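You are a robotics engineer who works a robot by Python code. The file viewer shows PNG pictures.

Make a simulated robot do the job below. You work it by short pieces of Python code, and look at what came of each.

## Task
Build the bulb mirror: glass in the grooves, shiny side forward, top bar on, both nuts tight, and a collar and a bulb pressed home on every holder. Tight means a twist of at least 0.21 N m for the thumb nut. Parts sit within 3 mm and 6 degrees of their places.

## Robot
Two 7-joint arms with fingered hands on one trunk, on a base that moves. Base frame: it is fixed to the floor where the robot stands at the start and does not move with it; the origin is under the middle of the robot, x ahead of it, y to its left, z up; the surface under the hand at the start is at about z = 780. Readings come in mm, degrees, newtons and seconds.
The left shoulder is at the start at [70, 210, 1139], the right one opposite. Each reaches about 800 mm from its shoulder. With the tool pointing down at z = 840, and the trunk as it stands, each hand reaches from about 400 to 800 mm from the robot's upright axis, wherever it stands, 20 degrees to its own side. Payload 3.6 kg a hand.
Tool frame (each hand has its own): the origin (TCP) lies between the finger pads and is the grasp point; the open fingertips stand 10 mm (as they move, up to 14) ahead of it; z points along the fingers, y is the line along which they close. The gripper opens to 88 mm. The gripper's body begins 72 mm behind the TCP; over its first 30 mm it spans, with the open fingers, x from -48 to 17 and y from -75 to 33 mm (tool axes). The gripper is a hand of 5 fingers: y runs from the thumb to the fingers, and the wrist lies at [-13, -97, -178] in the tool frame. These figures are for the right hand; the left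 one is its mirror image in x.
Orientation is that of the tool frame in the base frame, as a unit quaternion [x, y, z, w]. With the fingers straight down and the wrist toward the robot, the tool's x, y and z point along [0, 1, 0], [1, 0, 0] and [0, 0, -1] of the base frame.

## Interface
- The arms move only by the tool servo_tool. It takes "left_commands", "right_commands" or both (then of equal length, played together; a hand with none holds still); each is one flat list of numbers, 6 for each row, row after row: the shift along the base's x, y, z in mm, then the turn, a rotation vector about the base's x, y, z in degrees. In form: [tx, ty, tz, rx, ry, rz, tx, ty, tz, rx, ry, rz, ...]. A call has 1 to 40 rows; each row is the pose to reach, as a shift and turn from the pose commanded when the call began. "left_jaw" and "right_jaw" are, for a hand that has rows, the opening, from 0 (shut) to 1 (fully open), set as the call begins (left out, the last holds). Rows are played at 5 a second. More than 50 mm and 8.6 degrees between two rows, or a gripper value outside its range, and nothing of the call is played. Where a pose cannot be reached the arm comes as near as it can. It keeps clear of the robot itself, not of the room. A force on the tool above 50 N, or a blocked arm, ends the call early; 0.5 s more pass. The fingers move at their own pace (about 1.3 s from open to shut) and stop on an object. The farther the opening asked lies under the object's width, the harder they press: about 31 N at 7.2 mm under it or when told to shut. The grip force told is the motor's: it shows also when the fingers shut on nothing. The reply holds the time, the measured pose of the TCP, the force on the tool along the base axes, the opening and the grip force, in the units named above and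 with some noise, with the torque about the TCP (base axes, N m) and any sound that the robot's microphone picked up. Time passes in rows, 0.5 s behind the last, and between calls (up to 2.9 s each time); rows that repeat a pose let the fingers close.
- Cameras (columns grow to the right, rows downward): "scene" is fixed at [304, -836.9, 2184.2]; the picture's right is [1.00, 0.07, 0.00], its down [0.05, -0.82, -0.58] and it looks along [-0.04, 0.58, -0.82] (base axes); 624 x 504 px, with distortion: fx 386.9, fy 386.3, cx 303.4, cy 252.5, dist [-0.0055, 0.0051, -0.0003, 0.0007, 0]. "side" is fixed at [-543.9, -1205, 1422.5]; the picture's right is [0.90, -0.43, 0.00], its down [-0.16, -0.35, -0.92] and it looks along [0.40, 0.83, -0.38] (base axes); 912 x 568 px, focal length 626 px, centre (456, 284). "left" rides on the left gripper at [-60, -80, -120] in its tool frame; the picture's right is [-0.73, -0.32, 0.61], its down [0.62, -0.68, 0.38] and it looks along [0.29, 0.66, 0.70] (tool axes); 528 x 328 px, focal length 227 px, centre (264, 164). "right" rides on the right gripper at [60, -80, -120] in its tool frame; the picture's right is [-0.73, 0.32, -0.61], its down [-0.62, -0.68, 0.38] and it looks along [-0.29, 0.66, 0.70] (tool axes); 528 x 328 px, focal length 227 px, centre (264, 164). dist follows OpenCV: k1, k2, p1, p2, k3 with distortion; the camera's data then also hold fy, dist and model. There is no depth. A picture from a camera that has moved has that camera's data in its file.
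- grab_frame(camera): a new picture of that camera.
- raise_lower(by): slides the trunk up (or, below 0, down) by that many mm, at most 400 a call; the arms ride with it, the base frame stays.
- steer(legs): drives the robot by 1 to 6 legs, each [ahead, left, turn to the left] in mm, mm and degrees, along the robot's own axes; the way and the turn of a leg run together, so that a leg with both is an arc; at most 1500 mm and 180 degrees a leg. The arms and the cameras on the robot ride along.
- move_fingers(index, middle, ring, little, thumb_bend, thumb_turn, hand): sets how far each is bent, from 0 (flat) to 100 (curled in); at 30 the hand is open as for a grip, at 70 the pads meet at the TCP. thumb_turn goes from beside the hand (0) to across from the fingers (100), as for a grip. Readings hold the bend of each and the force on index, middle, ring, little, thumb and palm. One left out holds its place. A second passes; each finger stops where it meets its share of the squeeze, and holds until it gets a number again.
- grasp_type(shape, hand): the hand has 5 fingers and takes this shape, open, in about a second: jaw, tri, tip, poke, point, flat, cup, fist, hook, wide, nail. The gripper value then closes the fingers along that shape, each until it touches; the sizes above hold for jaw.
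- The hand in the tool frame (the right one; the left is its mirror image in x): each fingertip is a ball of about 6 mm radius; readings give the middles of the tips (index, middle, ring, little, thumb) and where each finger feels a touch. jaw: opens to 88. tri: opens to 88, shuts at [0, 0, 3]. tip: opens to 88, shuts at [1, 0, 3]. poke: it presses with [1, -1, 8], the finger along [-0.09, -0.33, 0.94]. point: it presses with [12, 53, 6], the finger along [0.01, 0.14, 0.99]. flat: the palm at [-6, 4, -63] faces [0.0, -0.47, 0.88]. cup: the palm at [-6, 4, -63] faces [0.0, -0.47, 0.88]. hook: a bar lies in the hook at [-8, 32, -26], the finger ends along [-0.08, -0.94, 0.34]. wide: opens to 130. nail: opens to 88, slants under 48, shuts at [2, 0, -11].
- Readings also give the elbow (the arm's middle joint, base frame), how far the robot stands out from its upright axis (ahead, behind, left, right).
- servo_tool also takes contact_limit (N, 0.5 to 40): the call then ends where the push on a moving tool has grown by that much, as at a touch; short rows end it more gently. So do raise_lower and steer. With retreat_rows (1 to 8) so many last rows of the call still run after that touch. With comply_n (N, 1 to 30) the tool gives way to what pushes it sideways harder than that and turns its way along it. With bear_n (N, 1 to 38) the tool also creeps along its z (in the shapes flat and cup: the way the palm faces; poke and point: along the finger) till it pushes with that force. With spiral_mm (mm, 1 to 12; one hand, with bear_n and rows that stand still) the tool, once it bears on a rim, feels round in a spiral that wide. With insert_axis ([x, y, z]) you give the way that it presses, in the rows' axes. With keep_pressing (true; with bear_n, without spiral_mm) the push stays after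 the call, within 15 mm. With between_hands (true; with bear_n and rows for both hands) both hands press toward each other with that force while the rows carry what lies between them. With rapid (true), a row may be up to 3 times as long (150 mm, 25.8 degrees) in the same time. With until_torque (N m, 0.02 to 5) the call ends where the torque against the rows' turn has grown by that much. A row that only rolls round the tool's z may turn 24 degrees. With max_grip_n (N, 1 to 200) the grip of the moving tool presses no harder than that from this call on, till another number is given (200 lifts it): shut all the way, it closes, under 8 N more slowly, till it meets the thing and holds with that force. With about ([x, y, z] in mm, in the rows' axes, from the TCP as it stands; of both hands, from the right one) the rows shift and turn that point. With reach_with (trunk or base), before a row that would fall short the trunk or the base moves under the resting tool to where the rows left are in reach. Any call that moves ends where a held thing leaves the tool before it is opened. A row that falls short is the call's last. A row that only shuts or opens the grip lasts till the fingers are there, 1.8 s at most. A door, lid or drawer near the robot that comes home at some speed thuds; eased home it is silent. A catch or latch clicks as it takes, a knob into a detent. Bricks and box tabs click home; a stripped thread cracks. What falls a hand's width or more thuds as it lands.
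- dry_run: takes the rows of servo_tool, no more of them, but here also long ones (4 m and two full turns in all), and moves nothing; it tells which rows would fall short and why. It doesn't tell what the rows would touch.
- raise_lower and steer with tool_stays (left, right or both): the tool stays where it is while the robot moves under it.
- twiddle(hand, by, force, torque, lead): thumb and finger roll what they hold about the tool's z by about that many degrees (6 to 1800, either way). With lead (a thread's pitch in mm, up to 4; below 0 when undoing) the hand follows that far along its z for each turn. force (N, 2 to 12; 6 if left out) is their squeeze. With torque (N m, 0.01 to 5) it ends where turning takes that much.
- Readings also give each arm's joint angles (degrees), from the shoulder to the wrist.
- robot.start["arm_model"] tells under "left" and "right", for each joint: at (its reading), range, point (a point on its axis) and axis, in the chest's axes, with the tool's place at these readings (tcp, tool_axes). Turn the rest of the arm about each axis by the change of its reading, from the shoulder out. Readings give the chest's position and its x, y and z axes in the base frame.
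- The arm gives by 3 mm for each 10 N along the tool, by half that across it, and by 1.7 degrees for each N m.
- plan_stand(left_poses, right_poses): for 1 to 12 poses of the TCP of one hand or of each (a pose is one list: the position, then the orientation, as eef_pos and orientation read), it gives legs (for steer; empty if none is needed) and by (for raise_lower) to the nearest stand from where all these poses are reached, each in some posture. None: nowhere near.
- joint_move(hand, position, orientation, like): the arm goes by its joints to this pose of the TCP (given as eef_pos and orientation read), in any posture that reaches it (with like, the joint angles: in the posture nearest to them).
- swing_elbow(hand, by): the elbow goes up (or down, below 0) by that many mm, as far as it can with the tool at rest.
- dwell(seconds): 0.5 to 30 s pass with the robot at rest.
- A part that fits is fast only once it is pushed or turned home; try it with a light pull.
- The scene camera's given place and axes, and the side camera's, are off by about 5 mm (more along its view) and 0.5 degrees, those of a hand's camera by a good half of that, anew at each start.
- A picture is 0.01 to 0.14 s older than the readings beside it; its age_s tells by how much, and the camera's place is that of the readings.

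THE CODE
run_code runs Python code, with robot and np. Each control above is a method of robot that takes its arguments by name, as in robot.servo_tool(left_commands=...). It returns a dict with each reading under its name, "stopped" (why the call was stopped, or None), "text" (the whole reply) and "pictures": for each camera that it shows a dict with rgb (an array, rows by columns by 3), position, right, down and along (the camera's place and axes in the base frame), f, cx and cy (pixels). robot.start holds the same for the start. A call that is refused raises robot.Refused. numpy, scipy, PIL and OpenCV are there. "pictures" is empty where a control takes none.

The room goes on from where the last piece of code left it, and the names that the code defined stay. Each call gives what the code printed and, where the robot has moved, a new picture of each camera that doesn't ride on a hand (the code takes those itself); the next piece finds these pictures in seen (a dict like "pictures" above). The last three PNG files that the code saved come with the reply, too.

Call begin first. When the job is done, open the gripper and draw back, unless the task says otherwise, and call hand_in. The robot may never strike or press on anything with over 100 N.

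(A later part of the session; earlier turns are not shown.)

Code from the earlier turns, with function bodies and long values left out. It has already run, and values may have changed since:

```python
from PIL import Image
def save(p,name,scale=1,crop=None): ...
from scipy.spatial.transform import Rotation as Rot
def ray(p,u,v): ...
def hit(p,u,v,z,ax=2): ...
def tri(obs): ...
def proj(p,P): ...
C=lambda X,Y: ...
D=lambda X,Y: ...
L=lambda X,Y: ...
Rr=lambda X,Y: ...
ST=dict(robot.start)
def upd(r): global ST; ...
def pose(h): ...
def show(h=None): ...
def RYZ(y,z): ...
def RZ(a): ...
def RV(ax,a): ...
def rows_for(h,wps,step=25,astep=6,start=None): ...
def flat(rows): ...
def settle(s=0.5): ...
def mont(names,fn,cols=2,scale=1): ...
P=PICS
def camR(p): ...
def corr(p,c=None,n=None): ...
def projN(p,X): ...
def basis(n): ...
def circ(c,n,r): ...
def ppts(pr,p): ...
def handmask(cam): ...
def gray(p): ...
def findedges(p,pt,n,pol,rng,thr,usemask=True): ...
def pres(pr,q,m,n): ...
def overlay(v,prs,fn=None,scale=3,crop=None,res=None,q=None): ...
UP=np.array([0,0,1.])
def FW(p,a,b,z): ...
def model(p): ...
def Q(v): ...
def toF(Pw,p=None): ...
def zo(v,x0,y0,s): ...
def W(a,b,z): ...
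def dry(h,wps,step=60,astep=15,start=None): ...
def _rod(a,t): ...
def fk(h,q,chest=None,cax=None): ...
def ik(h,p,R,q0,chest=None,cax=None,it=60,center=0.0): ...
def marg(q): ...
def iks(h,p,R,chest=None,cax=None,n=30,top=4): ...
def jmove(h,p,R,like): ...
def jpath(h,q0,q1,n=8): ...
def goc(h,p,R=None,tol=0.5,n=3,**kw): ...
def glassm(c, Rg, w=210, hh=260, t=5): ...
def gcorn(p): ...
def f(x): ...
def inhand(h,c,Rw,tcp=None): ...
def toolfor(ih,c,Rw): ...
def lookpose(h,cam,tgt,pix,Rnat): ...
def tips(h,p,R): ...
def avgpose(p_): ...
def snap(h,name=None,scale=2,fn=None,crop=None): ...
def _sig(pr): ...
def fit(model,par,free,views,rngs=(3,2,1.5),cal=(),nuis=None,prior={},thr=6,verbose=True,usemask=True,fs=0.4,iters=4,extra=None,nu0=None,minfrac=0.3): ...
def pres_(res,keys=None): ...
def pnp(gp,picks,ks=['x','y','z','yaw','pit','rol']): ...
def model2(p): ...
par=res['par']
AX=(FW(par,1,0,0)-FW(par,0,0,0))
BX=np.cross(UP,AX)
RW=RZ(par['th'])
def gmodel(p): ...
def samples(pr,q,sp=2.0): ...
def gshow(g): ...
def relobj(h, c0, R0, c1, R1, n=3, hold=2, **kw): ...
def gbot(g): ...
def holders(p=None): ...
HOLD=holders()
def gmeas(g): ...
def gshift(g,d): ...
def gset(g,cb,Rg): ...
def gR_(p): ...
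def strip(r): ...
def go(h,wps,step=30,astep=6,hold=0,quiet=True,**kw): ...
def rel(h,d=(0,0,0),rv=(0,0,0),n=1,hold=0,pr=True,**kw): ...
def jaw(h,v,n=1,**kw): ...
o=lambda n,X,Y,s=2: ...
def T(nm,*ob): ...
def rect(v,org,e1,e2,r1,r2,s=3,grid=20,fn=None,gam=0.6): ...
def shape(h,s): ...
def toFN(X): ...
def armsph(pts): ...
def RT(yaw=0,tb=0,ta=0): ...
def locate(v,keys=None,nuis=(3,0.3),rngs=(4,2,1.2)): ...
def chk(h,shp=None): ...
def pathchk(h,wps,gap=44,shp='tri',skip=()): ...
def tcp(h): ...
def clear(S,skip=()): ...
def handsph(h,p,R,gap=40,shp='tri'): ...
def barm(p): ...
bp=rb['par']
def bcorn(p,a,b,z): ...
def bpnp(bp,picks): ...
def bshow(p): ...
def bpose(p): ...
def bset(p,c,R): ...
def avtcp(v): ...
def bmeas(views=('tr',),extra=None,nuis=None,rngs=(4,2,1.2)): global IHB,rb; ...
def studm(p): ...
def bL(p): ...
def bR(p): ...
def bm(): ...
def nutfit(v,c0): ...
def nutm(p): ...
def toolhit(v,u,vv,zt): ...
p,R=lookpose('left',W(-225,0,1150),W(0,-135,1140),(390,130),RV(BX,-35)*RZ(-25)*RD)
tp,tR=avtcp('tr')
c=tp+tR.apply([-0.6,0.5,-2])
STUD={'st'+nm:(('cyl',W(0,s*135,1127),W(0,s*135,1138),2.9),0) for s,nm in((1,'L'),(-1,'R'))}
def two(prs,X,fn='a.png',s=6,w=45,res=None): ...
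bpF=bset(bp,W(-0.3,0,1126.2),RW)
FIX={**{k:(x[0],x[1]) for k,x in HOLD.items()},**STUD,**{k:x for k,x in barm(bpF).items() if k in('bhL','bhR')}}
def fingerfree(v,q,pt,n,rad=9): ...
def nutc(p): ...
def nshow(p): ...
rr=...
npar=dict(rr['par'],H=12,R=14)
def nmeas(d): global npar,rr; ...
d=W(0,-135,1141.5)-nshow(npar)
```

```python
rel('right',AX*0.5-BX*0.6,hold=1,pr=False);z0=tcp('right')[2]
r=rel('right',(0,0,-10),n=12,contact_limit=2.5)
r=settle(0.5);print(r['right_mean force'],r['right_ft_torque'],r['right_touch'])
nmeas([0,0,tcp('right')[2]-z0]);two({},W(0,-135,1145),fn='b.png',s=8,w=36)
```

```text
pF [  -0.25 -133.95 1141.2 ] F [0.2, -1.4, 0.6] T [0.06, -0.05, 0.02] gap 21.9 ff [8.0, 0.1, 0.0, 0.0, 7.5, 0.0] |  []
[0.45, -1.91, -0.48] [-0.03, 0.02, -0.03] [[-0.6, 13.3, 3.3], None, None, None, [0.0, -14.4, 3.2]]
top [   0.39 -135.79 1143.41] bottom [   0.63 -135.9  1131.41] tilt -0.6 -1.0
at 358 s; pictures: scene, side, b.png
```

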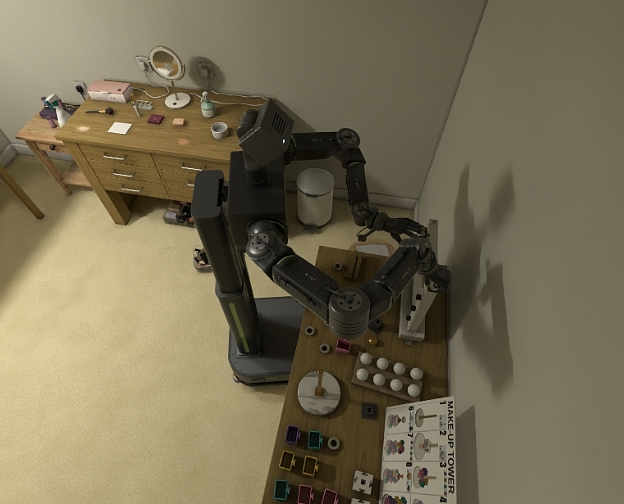

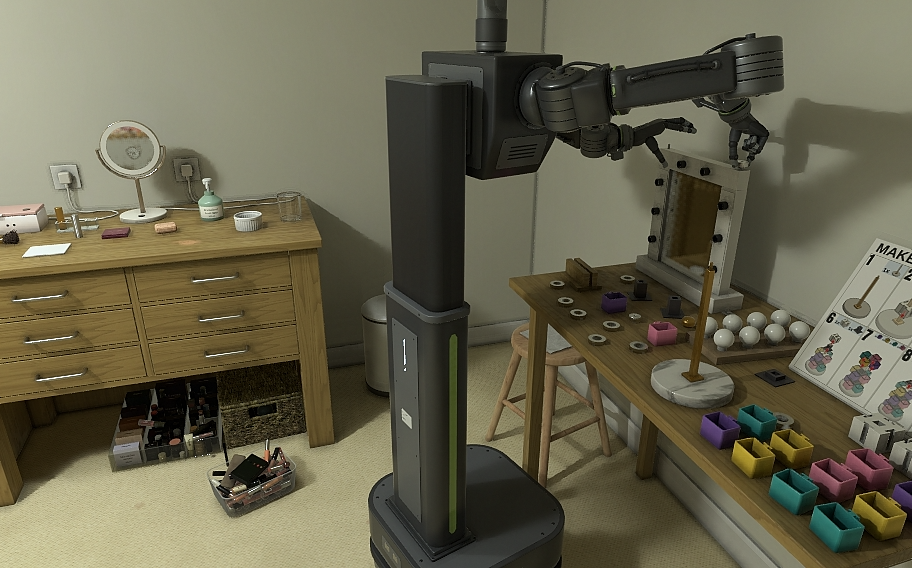

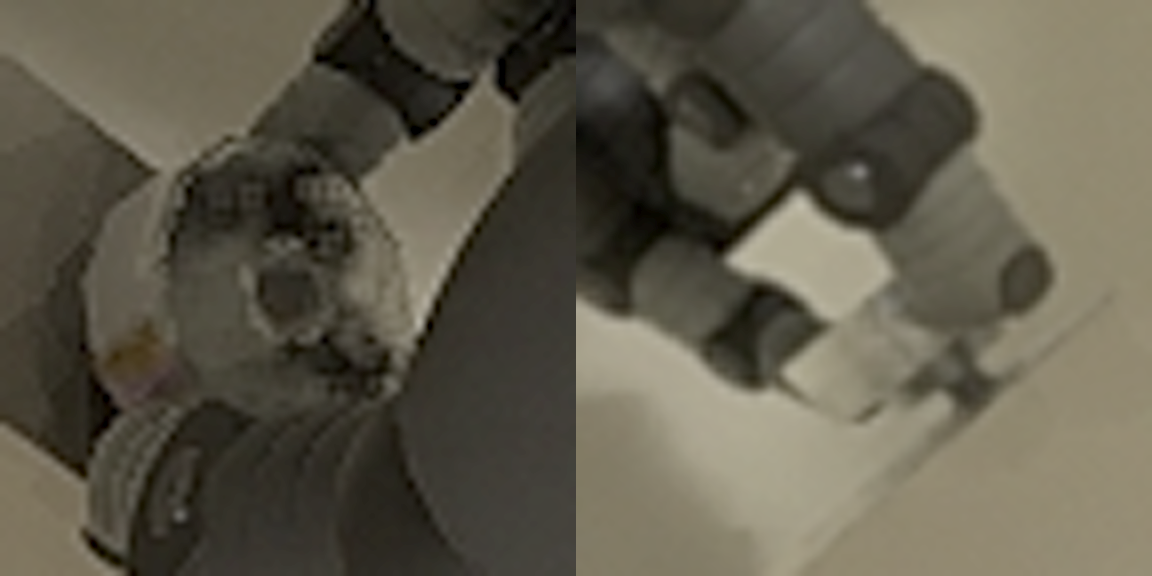

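```python
rel('right',-BX*0.6,hold=2);z0=tcp('right')[2]
r=rel('right',(0,0,-5),n=8,contact_limit=2.5)
r=settle(0.5);print(r['right_mean force'],r['right_ft_torque'],r['right_touch'])
nmeas([0,0,tcp('right')[2]-z0]);two({},W(0,-135,1140),fn='b.png',s=8,w=36)
```

```text
pF [  -0.45 -133.98 1141.1 ] F [0.99, -1.39, -0.11] T [0.01, 0.02, -0.02] gap 21.9 ff [8.4, 0.0, 0.1, 0.0, 7.4, 0.1] |  []
pF [   0.27 -134.79 1141.1 ] F [0.0, -0.3, 1.3] T [0.0, -0.03, 0.06] gap 22.3 ff [8.1, 0.0, 0.1, 0.0, 8.2, 0.0] | stopped in row 6 (right hand): the force on the tool changed by as muc []
[-0.23, -0.62, 1.04] [-0.04, 0.02, 0.02] [[0.4, 14.2, 3.9], None, None, None, [1.0, -13.7, 2.7]]
top [   0.9  -135.81 1142.94] bottom [   0.88 -135.81 1130.94] tilt -0.0 0.1
at 361 s; pictures: scene, side, b.png
```

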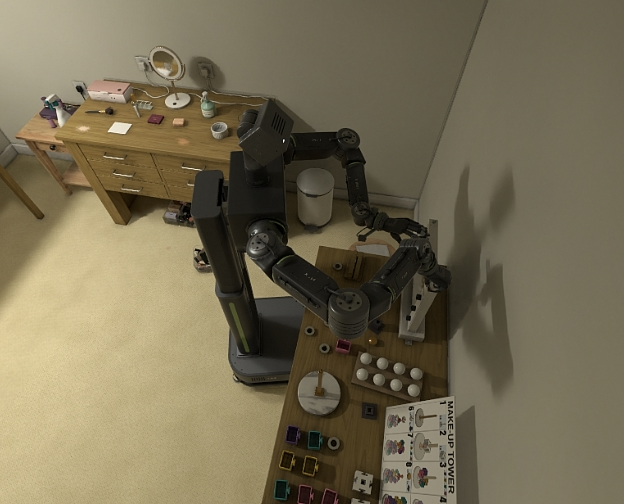

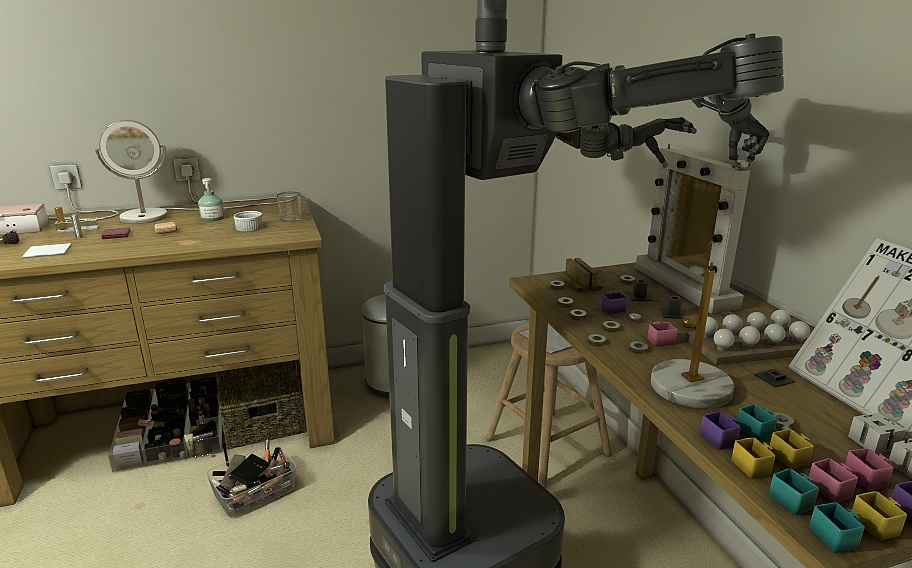

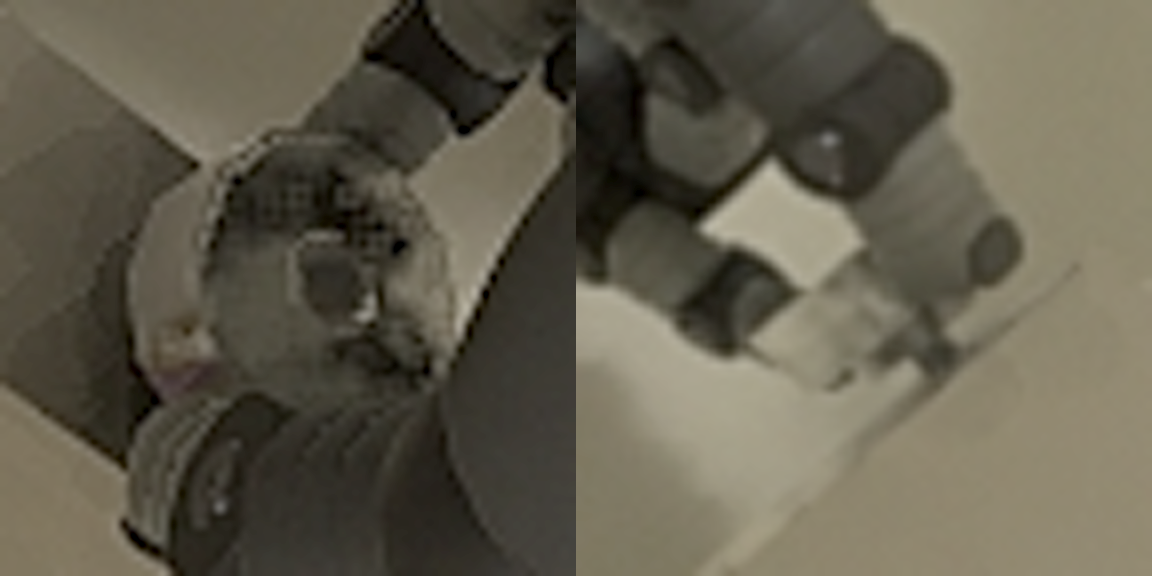

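```python
r=upd(robot.twiddle(hand='right',by=360,force=6,torque=0.12,lead=1.25));print(r['stopped'],strip(r),r['right_finger_gap'],r['right_contact_force'],r['right_ft_torque'],toF(tcp('right')),r['t'])
nmeas([0,0,-1.2]);two({},W(0,-135,1140),fn='b.png',s=8,w=36)
```

```text
None ['fingers rolled: 364.0', 'strokes: 10'] 25.3 [-0.4, 0.1, 0.2] [-0.01, 0.0, 0.03] [  -0.26 -134.16 1139.43] 381.4
top [   2.65 -136.66 1140.49] bottom [   2.02 -136.58 1128.5 ] tilt 0.7 3.0
at 382 s; pictures: scene, side, b.png
```

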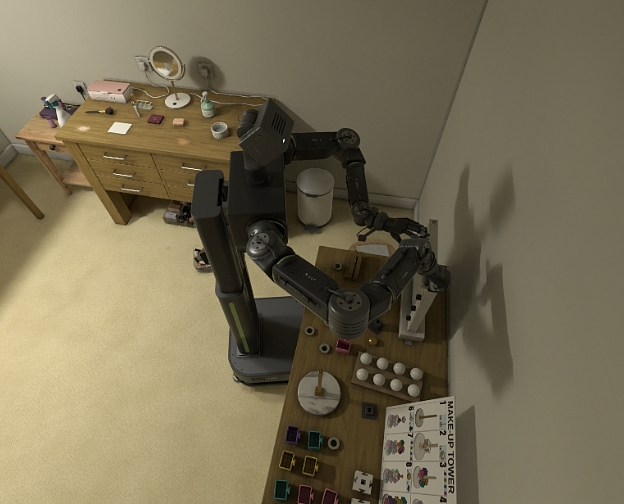

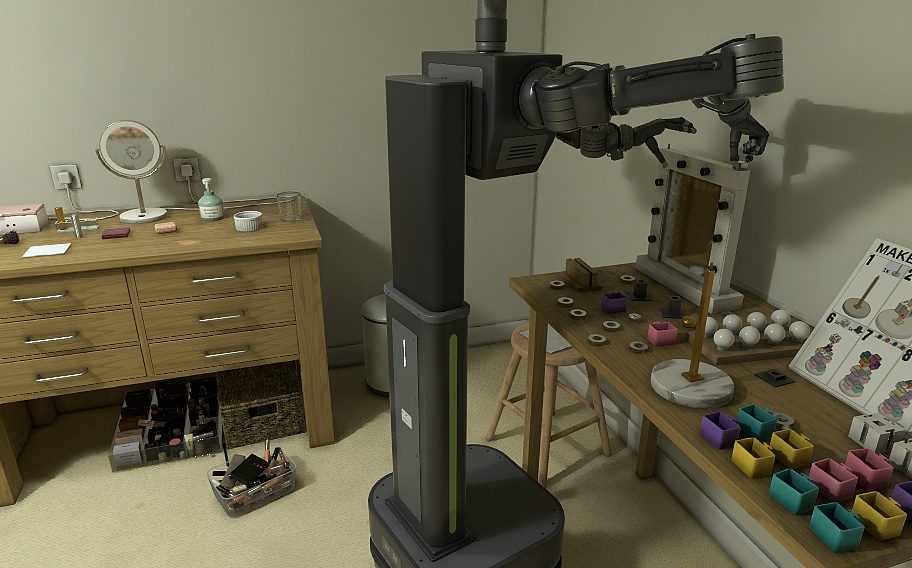

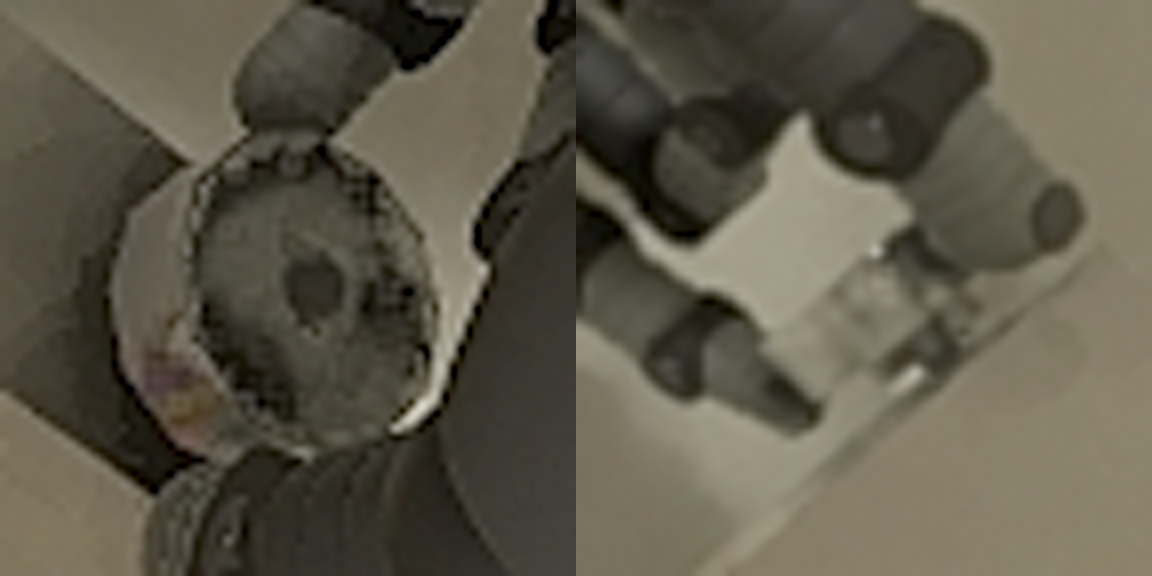

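```python
def nz(s,z0,views=('tr','tl')):
    snap('right','tr')
    if 'tl' in views: snap('left','tl')
    c=W(0,s*135,z0);p0=dict(x=c[0],y=c[1],z=z0,rx=0,ry=0,H=12,R=13.8)
    r_=fit(nutc,p0,['z'],list(views),rngs=(2,1.5,1.2),nuis=(0.6,0.06),usemask=False,thr=4,minfrac=0.2,verbose=False);print('nut top z %.2f'%r_['par']['z'],'tips',P['tr']['tips'][[0,4]].tolist(),'tcp',toF(avtcp('tr')[0]));return r_
r_=nz(-1,1142)
rel('right',(0,0,1.5),hold=1,pr=False)
r=upd(robot.twiddle(hand='right',by=720,force=6,torque=0.12,lead=1.0));print(r['stopped'],strip(r),r['right_finger_gap'],r['right_contact_force'],r['right_ft_torque'],r['t'])
r_=nz(-1,r_['par']['z']-2);two(nutc(r_['par']),W(0,-135,1137),fn='b.png',s=8,w=36,res=r_)
```

```text
nut top z 1142.87 tips [[6.2, 20.2, 3.3], [-7.8, -19.7, 2.6]] tcp [  -0.26 -134.16 1139.43]
None ['fingers rolled: 722.0', 'strokes: 19'] 23.2 [-0.3, 0.6, -1.2] [0.0, 0.01, 0.01] 422.8
nut top z 1140.19 tips [[8.2, 19.8, 3.6], [-7.7, -19.6, 2.7]] tcp [  -0.06 -134.59 1139.18]
at 423 s; pictures: scene, side, b.png
```

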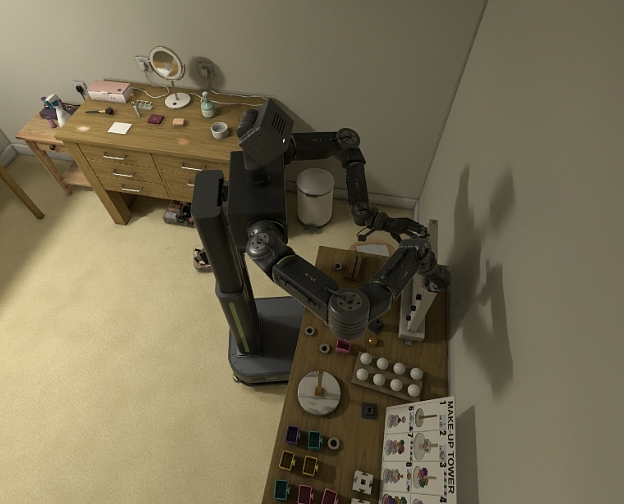

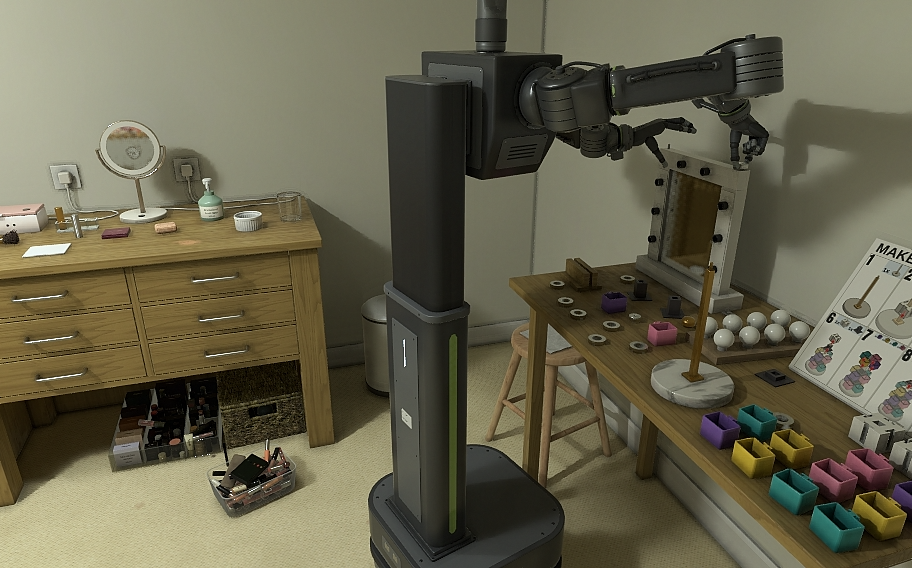

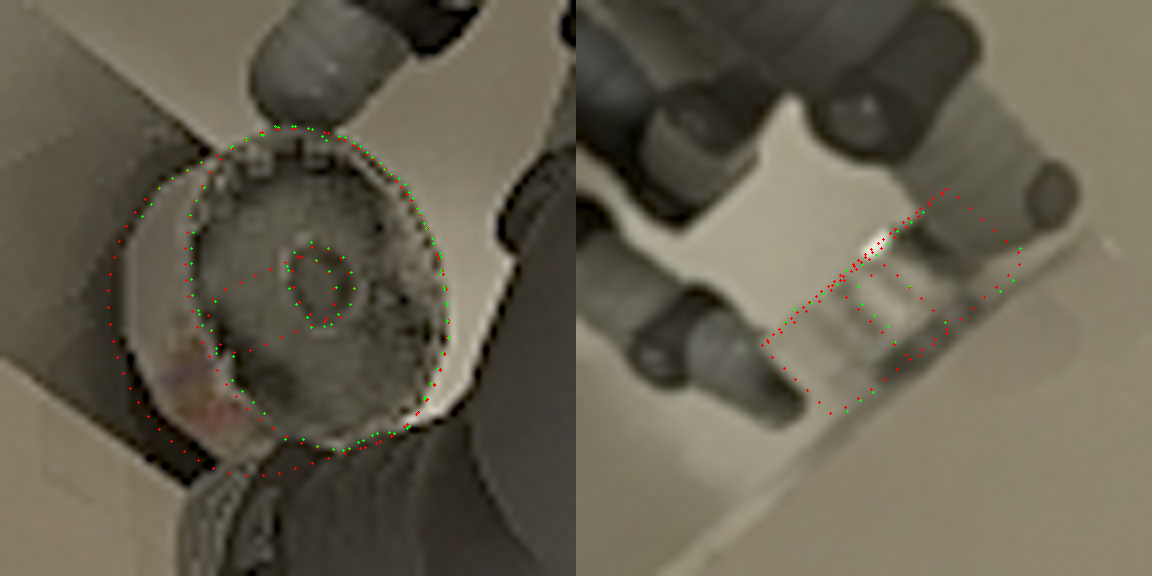

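```python
r=upd(robot.twiddle(hand='right',by=720,force=7,torque=0.12,lead=0.6));print(r['stopped'],strip(r),r['right_finger_gap'],r['right_contact_force'],r['right_ft_torque'],r['t'])
r_=nz(-1,r_['par']['z']-0.5);two({},W(0,-135,1137),fn='b.png',s=8,w=36)
```

```text
the twist at the wrist rose to the torque asked for ['fingers rolled: 140.0', 'strokes: 5'] 30.2 [-0.7, -0.4, -0.3] [0.0, 0.01, -0.02] 450.4
nut top z 1139.97 tips [[1.5, 21.8, 4.6], [0.2, -22.6, 1.8]] tcp [  -0.54 -134.02 1137.81]
at 450 s; pictures: scene, side, b.png
```

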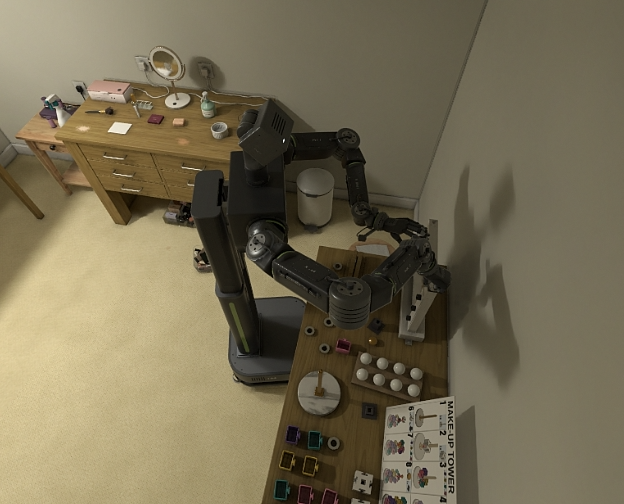

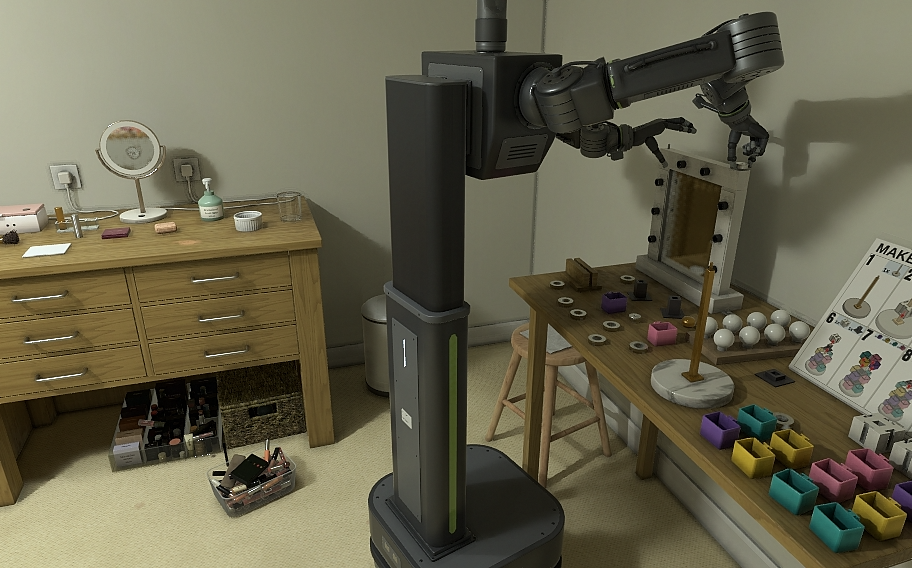

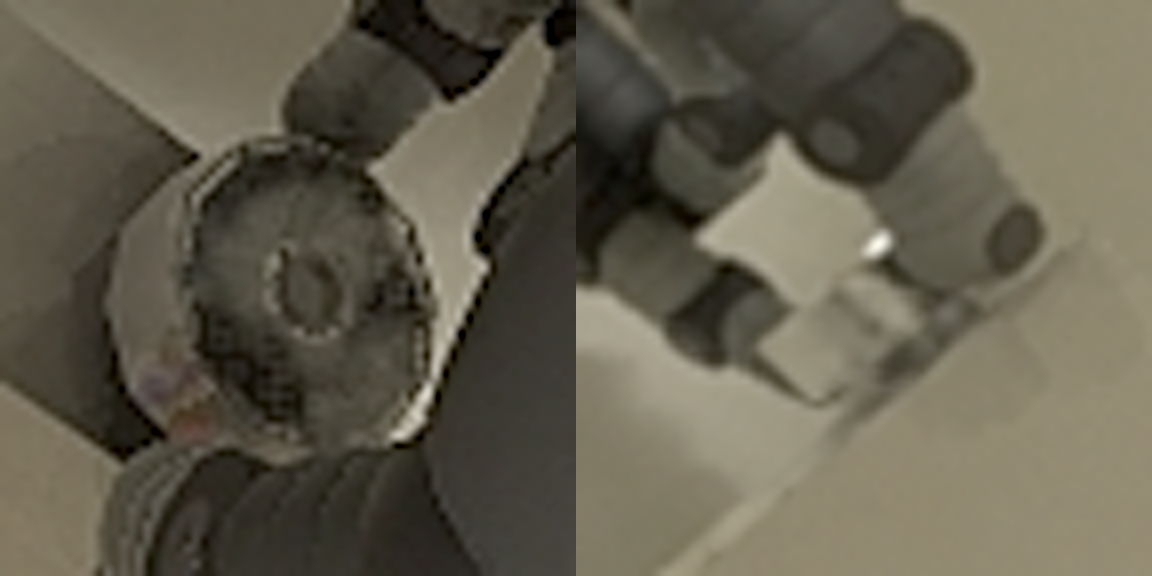

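```python
r=upd(robot.twiddle(hand='right',by=180,force=10,torque=0.27,lead=0.5));print(r['stopped'],strip(r),r['right_finger_gap'],r['right_contact_force'],r['right_ft_torque'],r['t']);chk('right');print(pose('right')[1].as_matrix()[:,1])
r_=nz(-1,r_['par']['z']);two({},W(0,-135,1137),fn='b.png',s=8,w=36)
```

```text
None ['fingers rolled: 180.0', 'strokes: 4'] 32.1 [-1.7, 1.2, 0.1] [0.02, 0.0, -0.04] 476.8
right pF [   5.89 -137.68 1138.8 ] q [ 109.   53. -112.  104.   63.  -71.   80.] elbF [-248. -384. 1358.] arm [('studR', (151, 14)), ('bar', (153, 14))] hand [('bar', (3, 17)), ('studR', (6, 17)), ('postR', (49, 17))]
[ 0.97 -0.25 -0.  ]
nut top z 1140.01 tips [[0.9, 23.3, 4.8], [0.0, -24.7, 3.7]] tcp [   6.41 -137.66 1138.56]
at 477 s; pictures: scene, side, b.png
```

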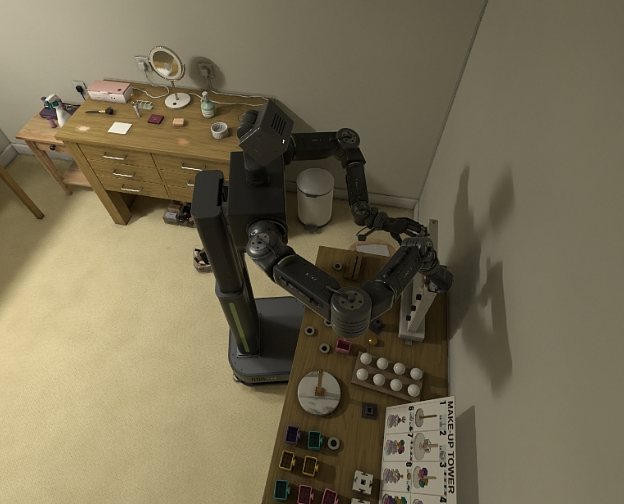

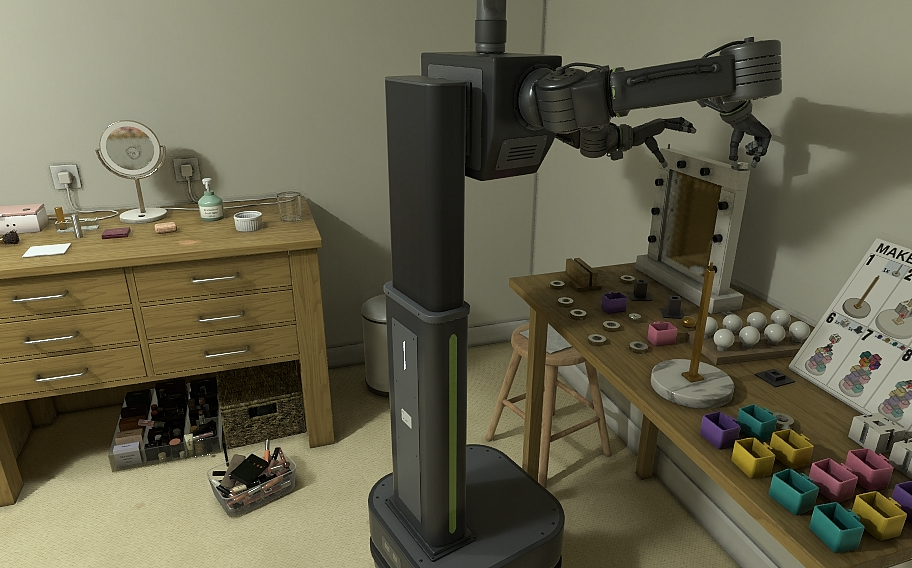

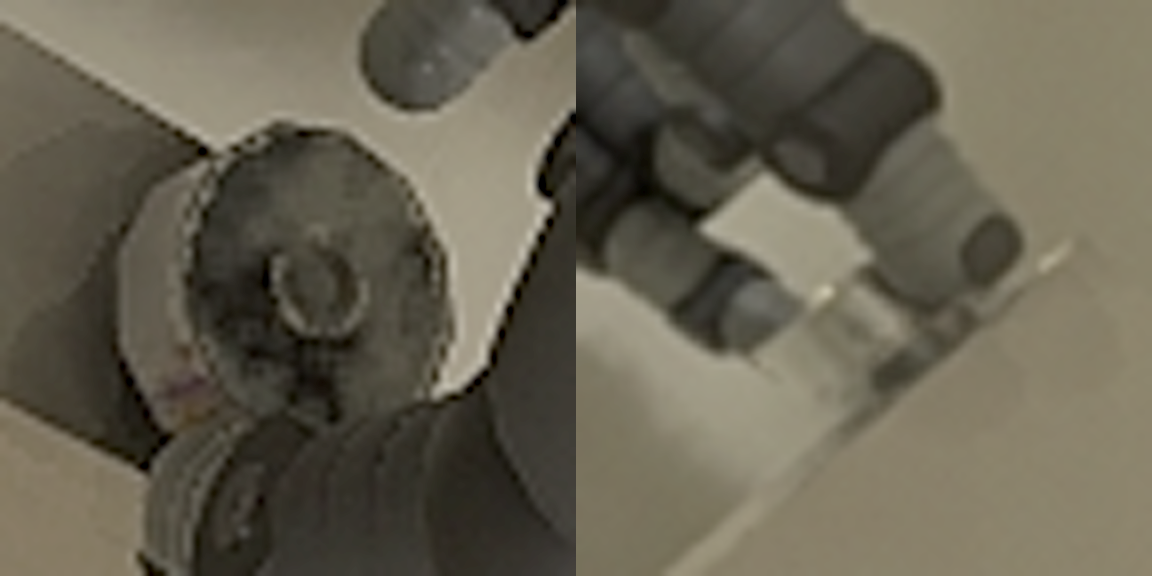

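```python
np.set_printoptions(precision=1)
jaw('right',0.6);rel('right',(0,0,25),n=3,pr=False)
shape('right','tri')
Rn=RT(25);c=W(0,-135,1138.3)+Rn.apply([0,1.2,0])
go('right',(c+[0,0,20],Rn),step=10,astep=5,jaw=0.5,hold=1)
rel('right',c-tcp('right'),n=5,hold=1,contact_limit=3);print(toF(tcp('right')))
jaw('right',0.0,n=4,max_grip_n=20);snap('right','tr');snap('left','tl');two({},W(0,-135,1137),fn='b.png',s=8,w=36)
```

```text
jaw 0.6 gap 54.9 grip 0.0 F [-0.58, 0.44, -0.27] T [0.03, 0.0, 0.0] tips [[0.8, 32.5, 4.0], [-9.0, -3.6, -40.3], [-21.3, -5.0, -46.5], [-30.4, -6.5, -51.3], [-0.2, -34.2, 3.0]] ff [0.0, 0.0, 0.0, 0.0, 0.1, 0.0] touch None None []
tri 87.3 [[7.5, 49.9, 2.0], [-7.7, 45.8, 4.5], [-21.3, -5.0, -46.5], [-30.4, -6.5, -51.3], [0.1, -50.5, 1.5]] []
pF [   0.4 -134.5 1138.7] F [-0.8, -0.8, -0.5] T [0.01, -0.01, 0.02] gap 43.7 ff [0.1, 0.0, 0.1, 0.0, 0.1, 0.1] |  []
[   0.8 -134.3 1138.2]
jaw 0.0 gap 17.2 grip 20.1 F [-0.04, -0.13, 0.12] T [0.03, 0.0, 0.04] tips [[8.4, 15.8, 3.2], [-7.4, 15.1, 2.9], [-21.3, -6.4, -53.1], [-30.5, -5.6, -57.9], [0.5, -17.1, 2.3]] ff [9.3, 8.8, 0.0, 0.1, 18.7, 0.0] touch [[6.7, 13.0, 3.4], [-6.7, 12.4, 4.0], None, None, [-0.2, -13.6, 2.7]] None []
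at 485 s; pictures: scene, side, b.png
```

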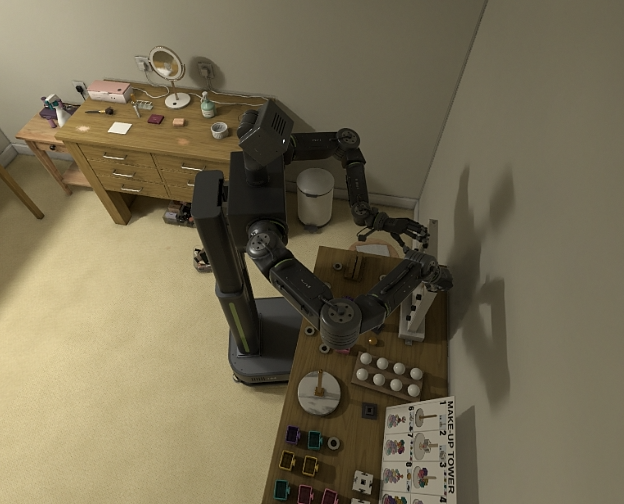

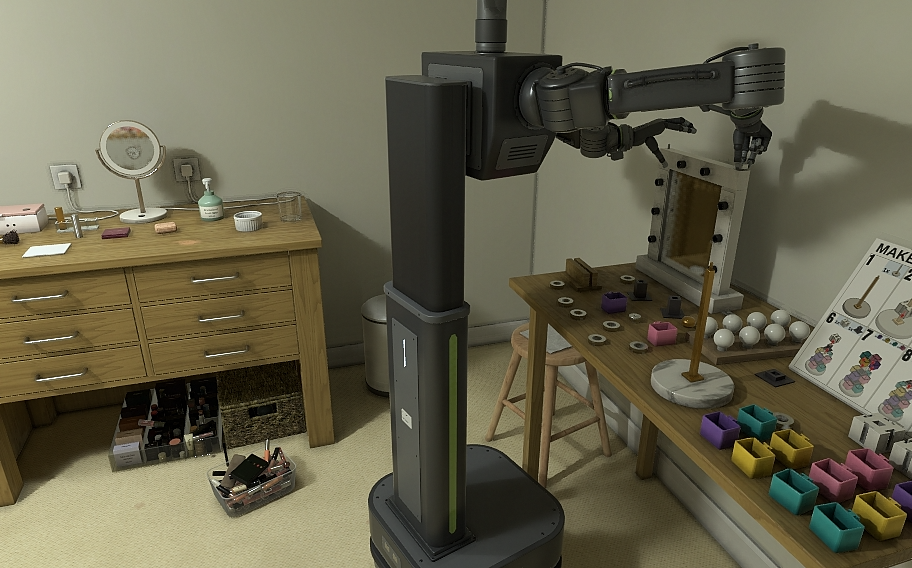

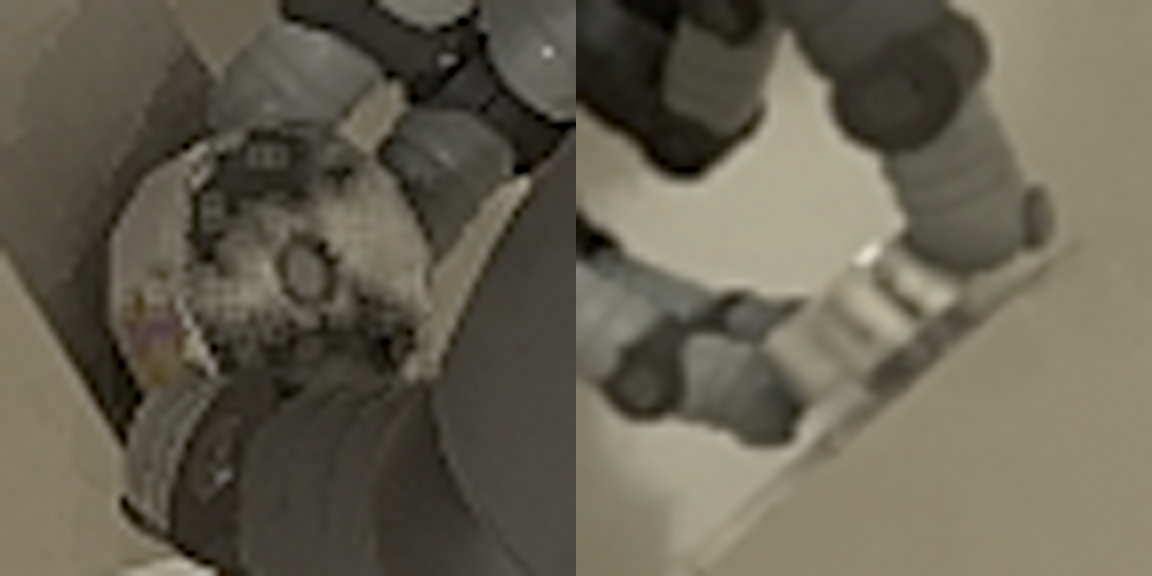

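```python
def tq(h,n=3):
    T_=[ST[h+'_ft_torque']];F=[]
    for i in range(n-1): r=settle(0.5);T_.append(r[h+'_ft_torque']);F.append(r[h+'_mean force'])
    return np.mean(T_,0),np.mean(F,0)
def twist(h,s,target=0.28,step=4,nmax=14):
    ims=[];tot=0
    for i in range(nmax):
        r=rel(h,rv=(0,0,-step),n=2,hold=1,pr=False);tot+=step;T_,F=tq(h)
        tz=T_[2]+np.cross(pose(h)[0]-W(0,s*135,1135),F)[2]/1000
        print(tot,'Tz %.3f'%tz,'F',np.round(F,1),'tips x',[t[0] for t in ST[h+'_fingertips']][:2],ST[h+'_fingertips'][4][0],'ff',ST[h+'_finger forces'][:2],ST[h+'_finger forces'][4],strip(r))
        ims.append(rect(snap(h),W(0,s*135,1140),-BX,-AX,(-22,22),(-22,22),s=5,grid=0))
        if tz>target or strip(r): break
    while len(ims)%5: ims.append(ims[0]*0)
    Image.fromarray(np.vstack([np.hstack(ims[i:i+5]) for i in range(0,len(ims),5)])).save('a.png');return tz
twist('right',-1,nmax=10)
```

```text
4 Tz 0.065 F [-1.5  1.1  0.2] tips x [8.4, -7.4] -0.6 ff [9.4, 8.8] 19.7 []
8 Tz 0.119 F [-0.9  1.3 -0. ] tips x [8.4, -7.4] -1.1 ff [11.1, 9.1] 20.2 []
12 Tz 0.234 F [-0.4  1.9 -0. ] tips x [5.1, -8.2] -1.1 ff [11.5, 7.6] 19.9 []
16 Tz 0.132 F [ 0.6 -4.  -0.2] tips x [5.1, -8.1] -0.3 ff [12.5, 7.6] 19.8 []
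20 Tz 0.190 F [ 1.1 -3.9 -0.3] tips x [7.1, -7.7] -0.5 ff [13.2, 7.5] 20.4 []
24 Tz 0.227 F [-0.9 -4.4 -0. ] tips x [7.1, -6.9] -0.8 ff [13.9, 6.9] 22.8 []
28 Tz 0.283 F [-1.  -5.4  0.3] tips x [6.0, -6.9] -0.8 ff [14.8, 6.9] 24.0 []
at 499 s; pictures: scene, side, a.png
```

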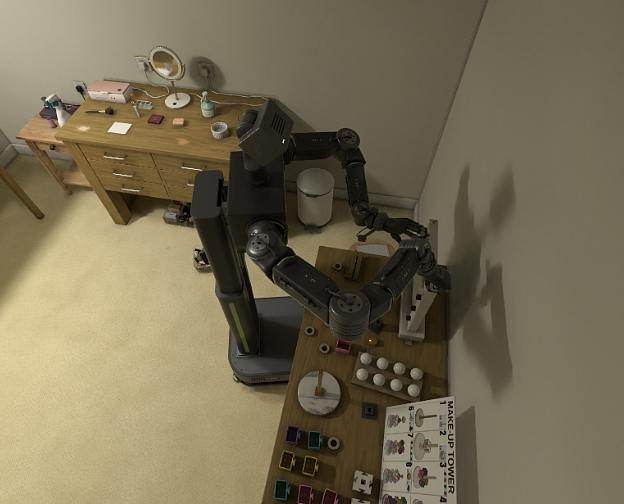

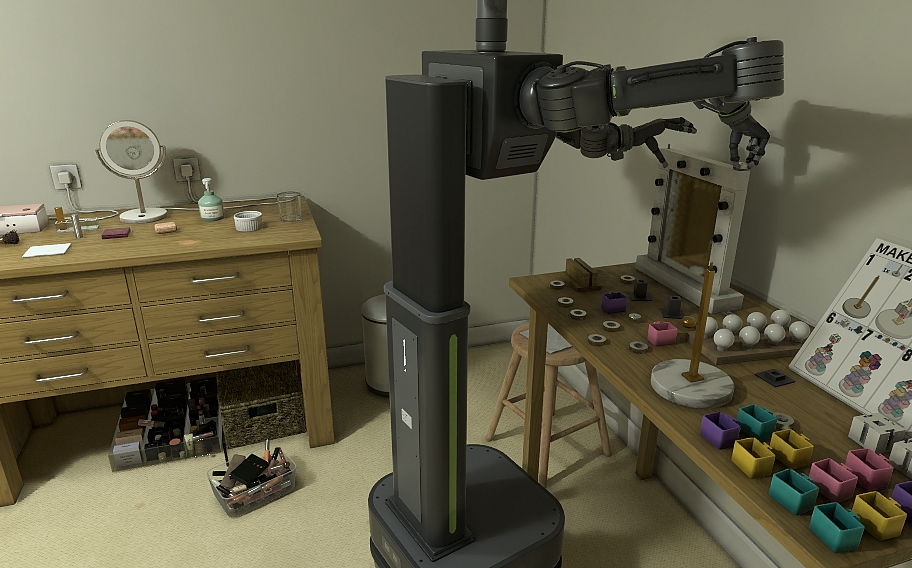

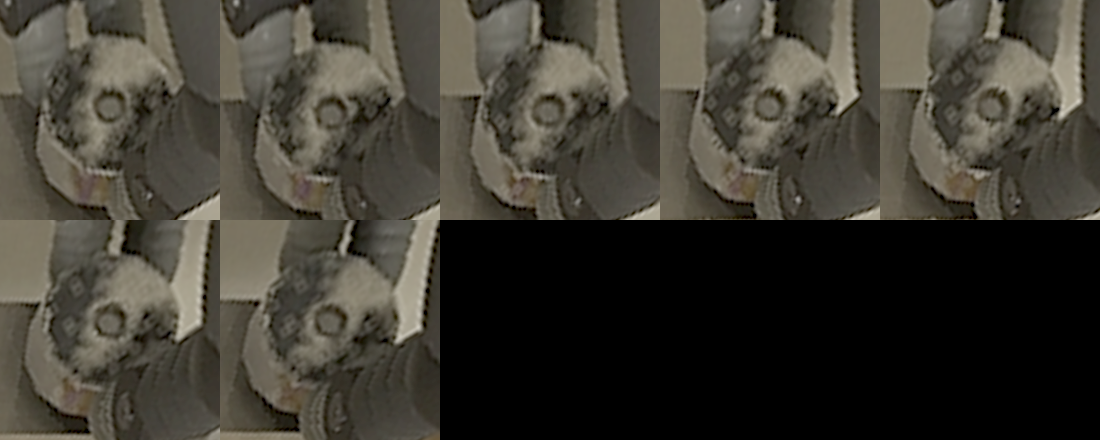

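```python
jaw('right',0.55,n=2);rel('right',(0,0,50),n=4,pr=False)
go('left',[(W(-200,150,1150),None),(W(-220,340,1160),None)])
go('right',(W(-150,-140,1190),RT(0)));shape('right','tip')
NA=np.array([par['nax'],par['nay'],793.9])
wps=[(W(-215,-140,1000),RT(0)),(NA+[0,0,60],None)]
pathchk('right',wps+[(NA,None)],gap=42,shp='tip');dry('right',wps+[(NA,None)]);
```

```text
jaw 0.55 gap 49.0 grip 0.0 F [-0.42, -1.24, 0.03] T [-0.01, -0.05, -0.01] tips [[7.1, 29.3, 4.1], [-7.3, 30.2, 2.3], [-20.7, -6.7, -46.2], [-30.0, -7.3, -53.0], [-0.4, -30.6, 2.6]] ff [0.1, 0.1, 0.1, 0.0, 0.1, 0.0] touch None None []
tip 77.0 [[0.7, 49.1, 1.8], [-7.4, -2.6, -36.2], [-20.7, -6.7, -46.2], [-31.0, -6.5, -52.0], [-0.4, -49.9, 1.0]] []
path hand (4, 'table', 20, [-239.0, -140.0, 794.0]) arm (62, 'rod', 8) margin -32 q end [  53.   48. -121.  114.   -4.  -73.  125.]
8 ['right hand would fall short: row 2, 3, 4, 5, 6 (row 2: joint 4 at its end (1 is at the shoulder); short by 34.0 mm and 0.0 degrees; another posture of the arm reaches the last pose; with reach_with the robot looks for a place from which the rows are in reach)']
at 512 s; pictures: scene, side
```

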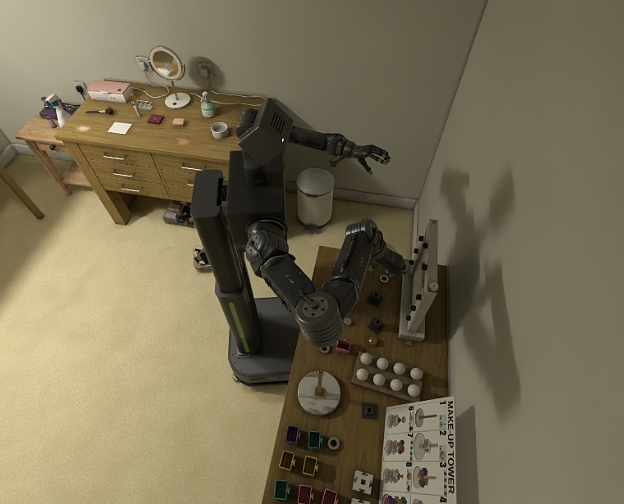

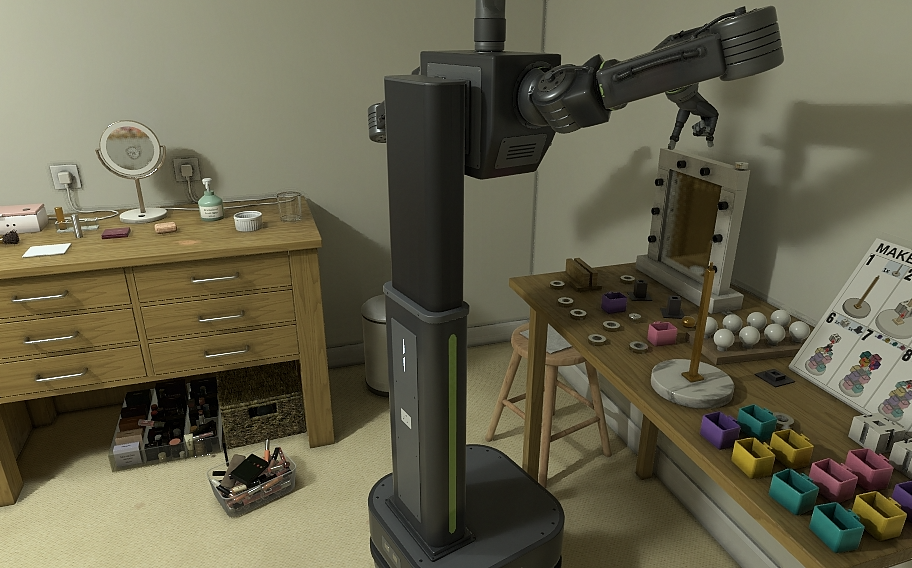

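```python
wps=[(W(-130,-150,1100),RT(0)),(W(-130,-150,900),RT(10)),(NA+[0,0,60],None)]
pathchk('right',wps+[(NA,None)],gap=42,shp='tip');r=dry('right',wps+[(NA,None)])
if 'every row' in r['text']:
    go('right',wps[:2],jaw=0.48,step=25);chk('right');go('right',wps[2:],step=20,hold=1);chk('right');snap('right','tr',3,'a.png',(60,80,400,328))
```

```text
path hand (4, 'table', 20, [-239.0, -140.0, 794.0]) arm (51, 'rod', 9) margin 4 q end [  48.   52. -116.  114.   -9.  -65.  114.]
9 ['every row is in reach']
right pF [-130.5 -149.3  900.3] q [  78.   59. -123.  118.   15.  -55.  101.] elbF [-269. -410. 1252.] arm [('rod', (123, 10)), ('bar', (147, 14))] hand [('holdR', (55, 18)), ('sp1', (63, 20)), ('postR', (69, 18))]
right pF [-236.8 -140.2  854.5] q [  61.   57. -122.  126.   -3.  -70.  113.] elbF [-284. -407. 1197.] arm [('rod', (81, 9)), ('pink', (175, 14))] hand [('purple', (43, 20)), ('sp1', (48, 19)), ('table', (64, 20))]
at 520 s; pictures: scene, side, a.png
```

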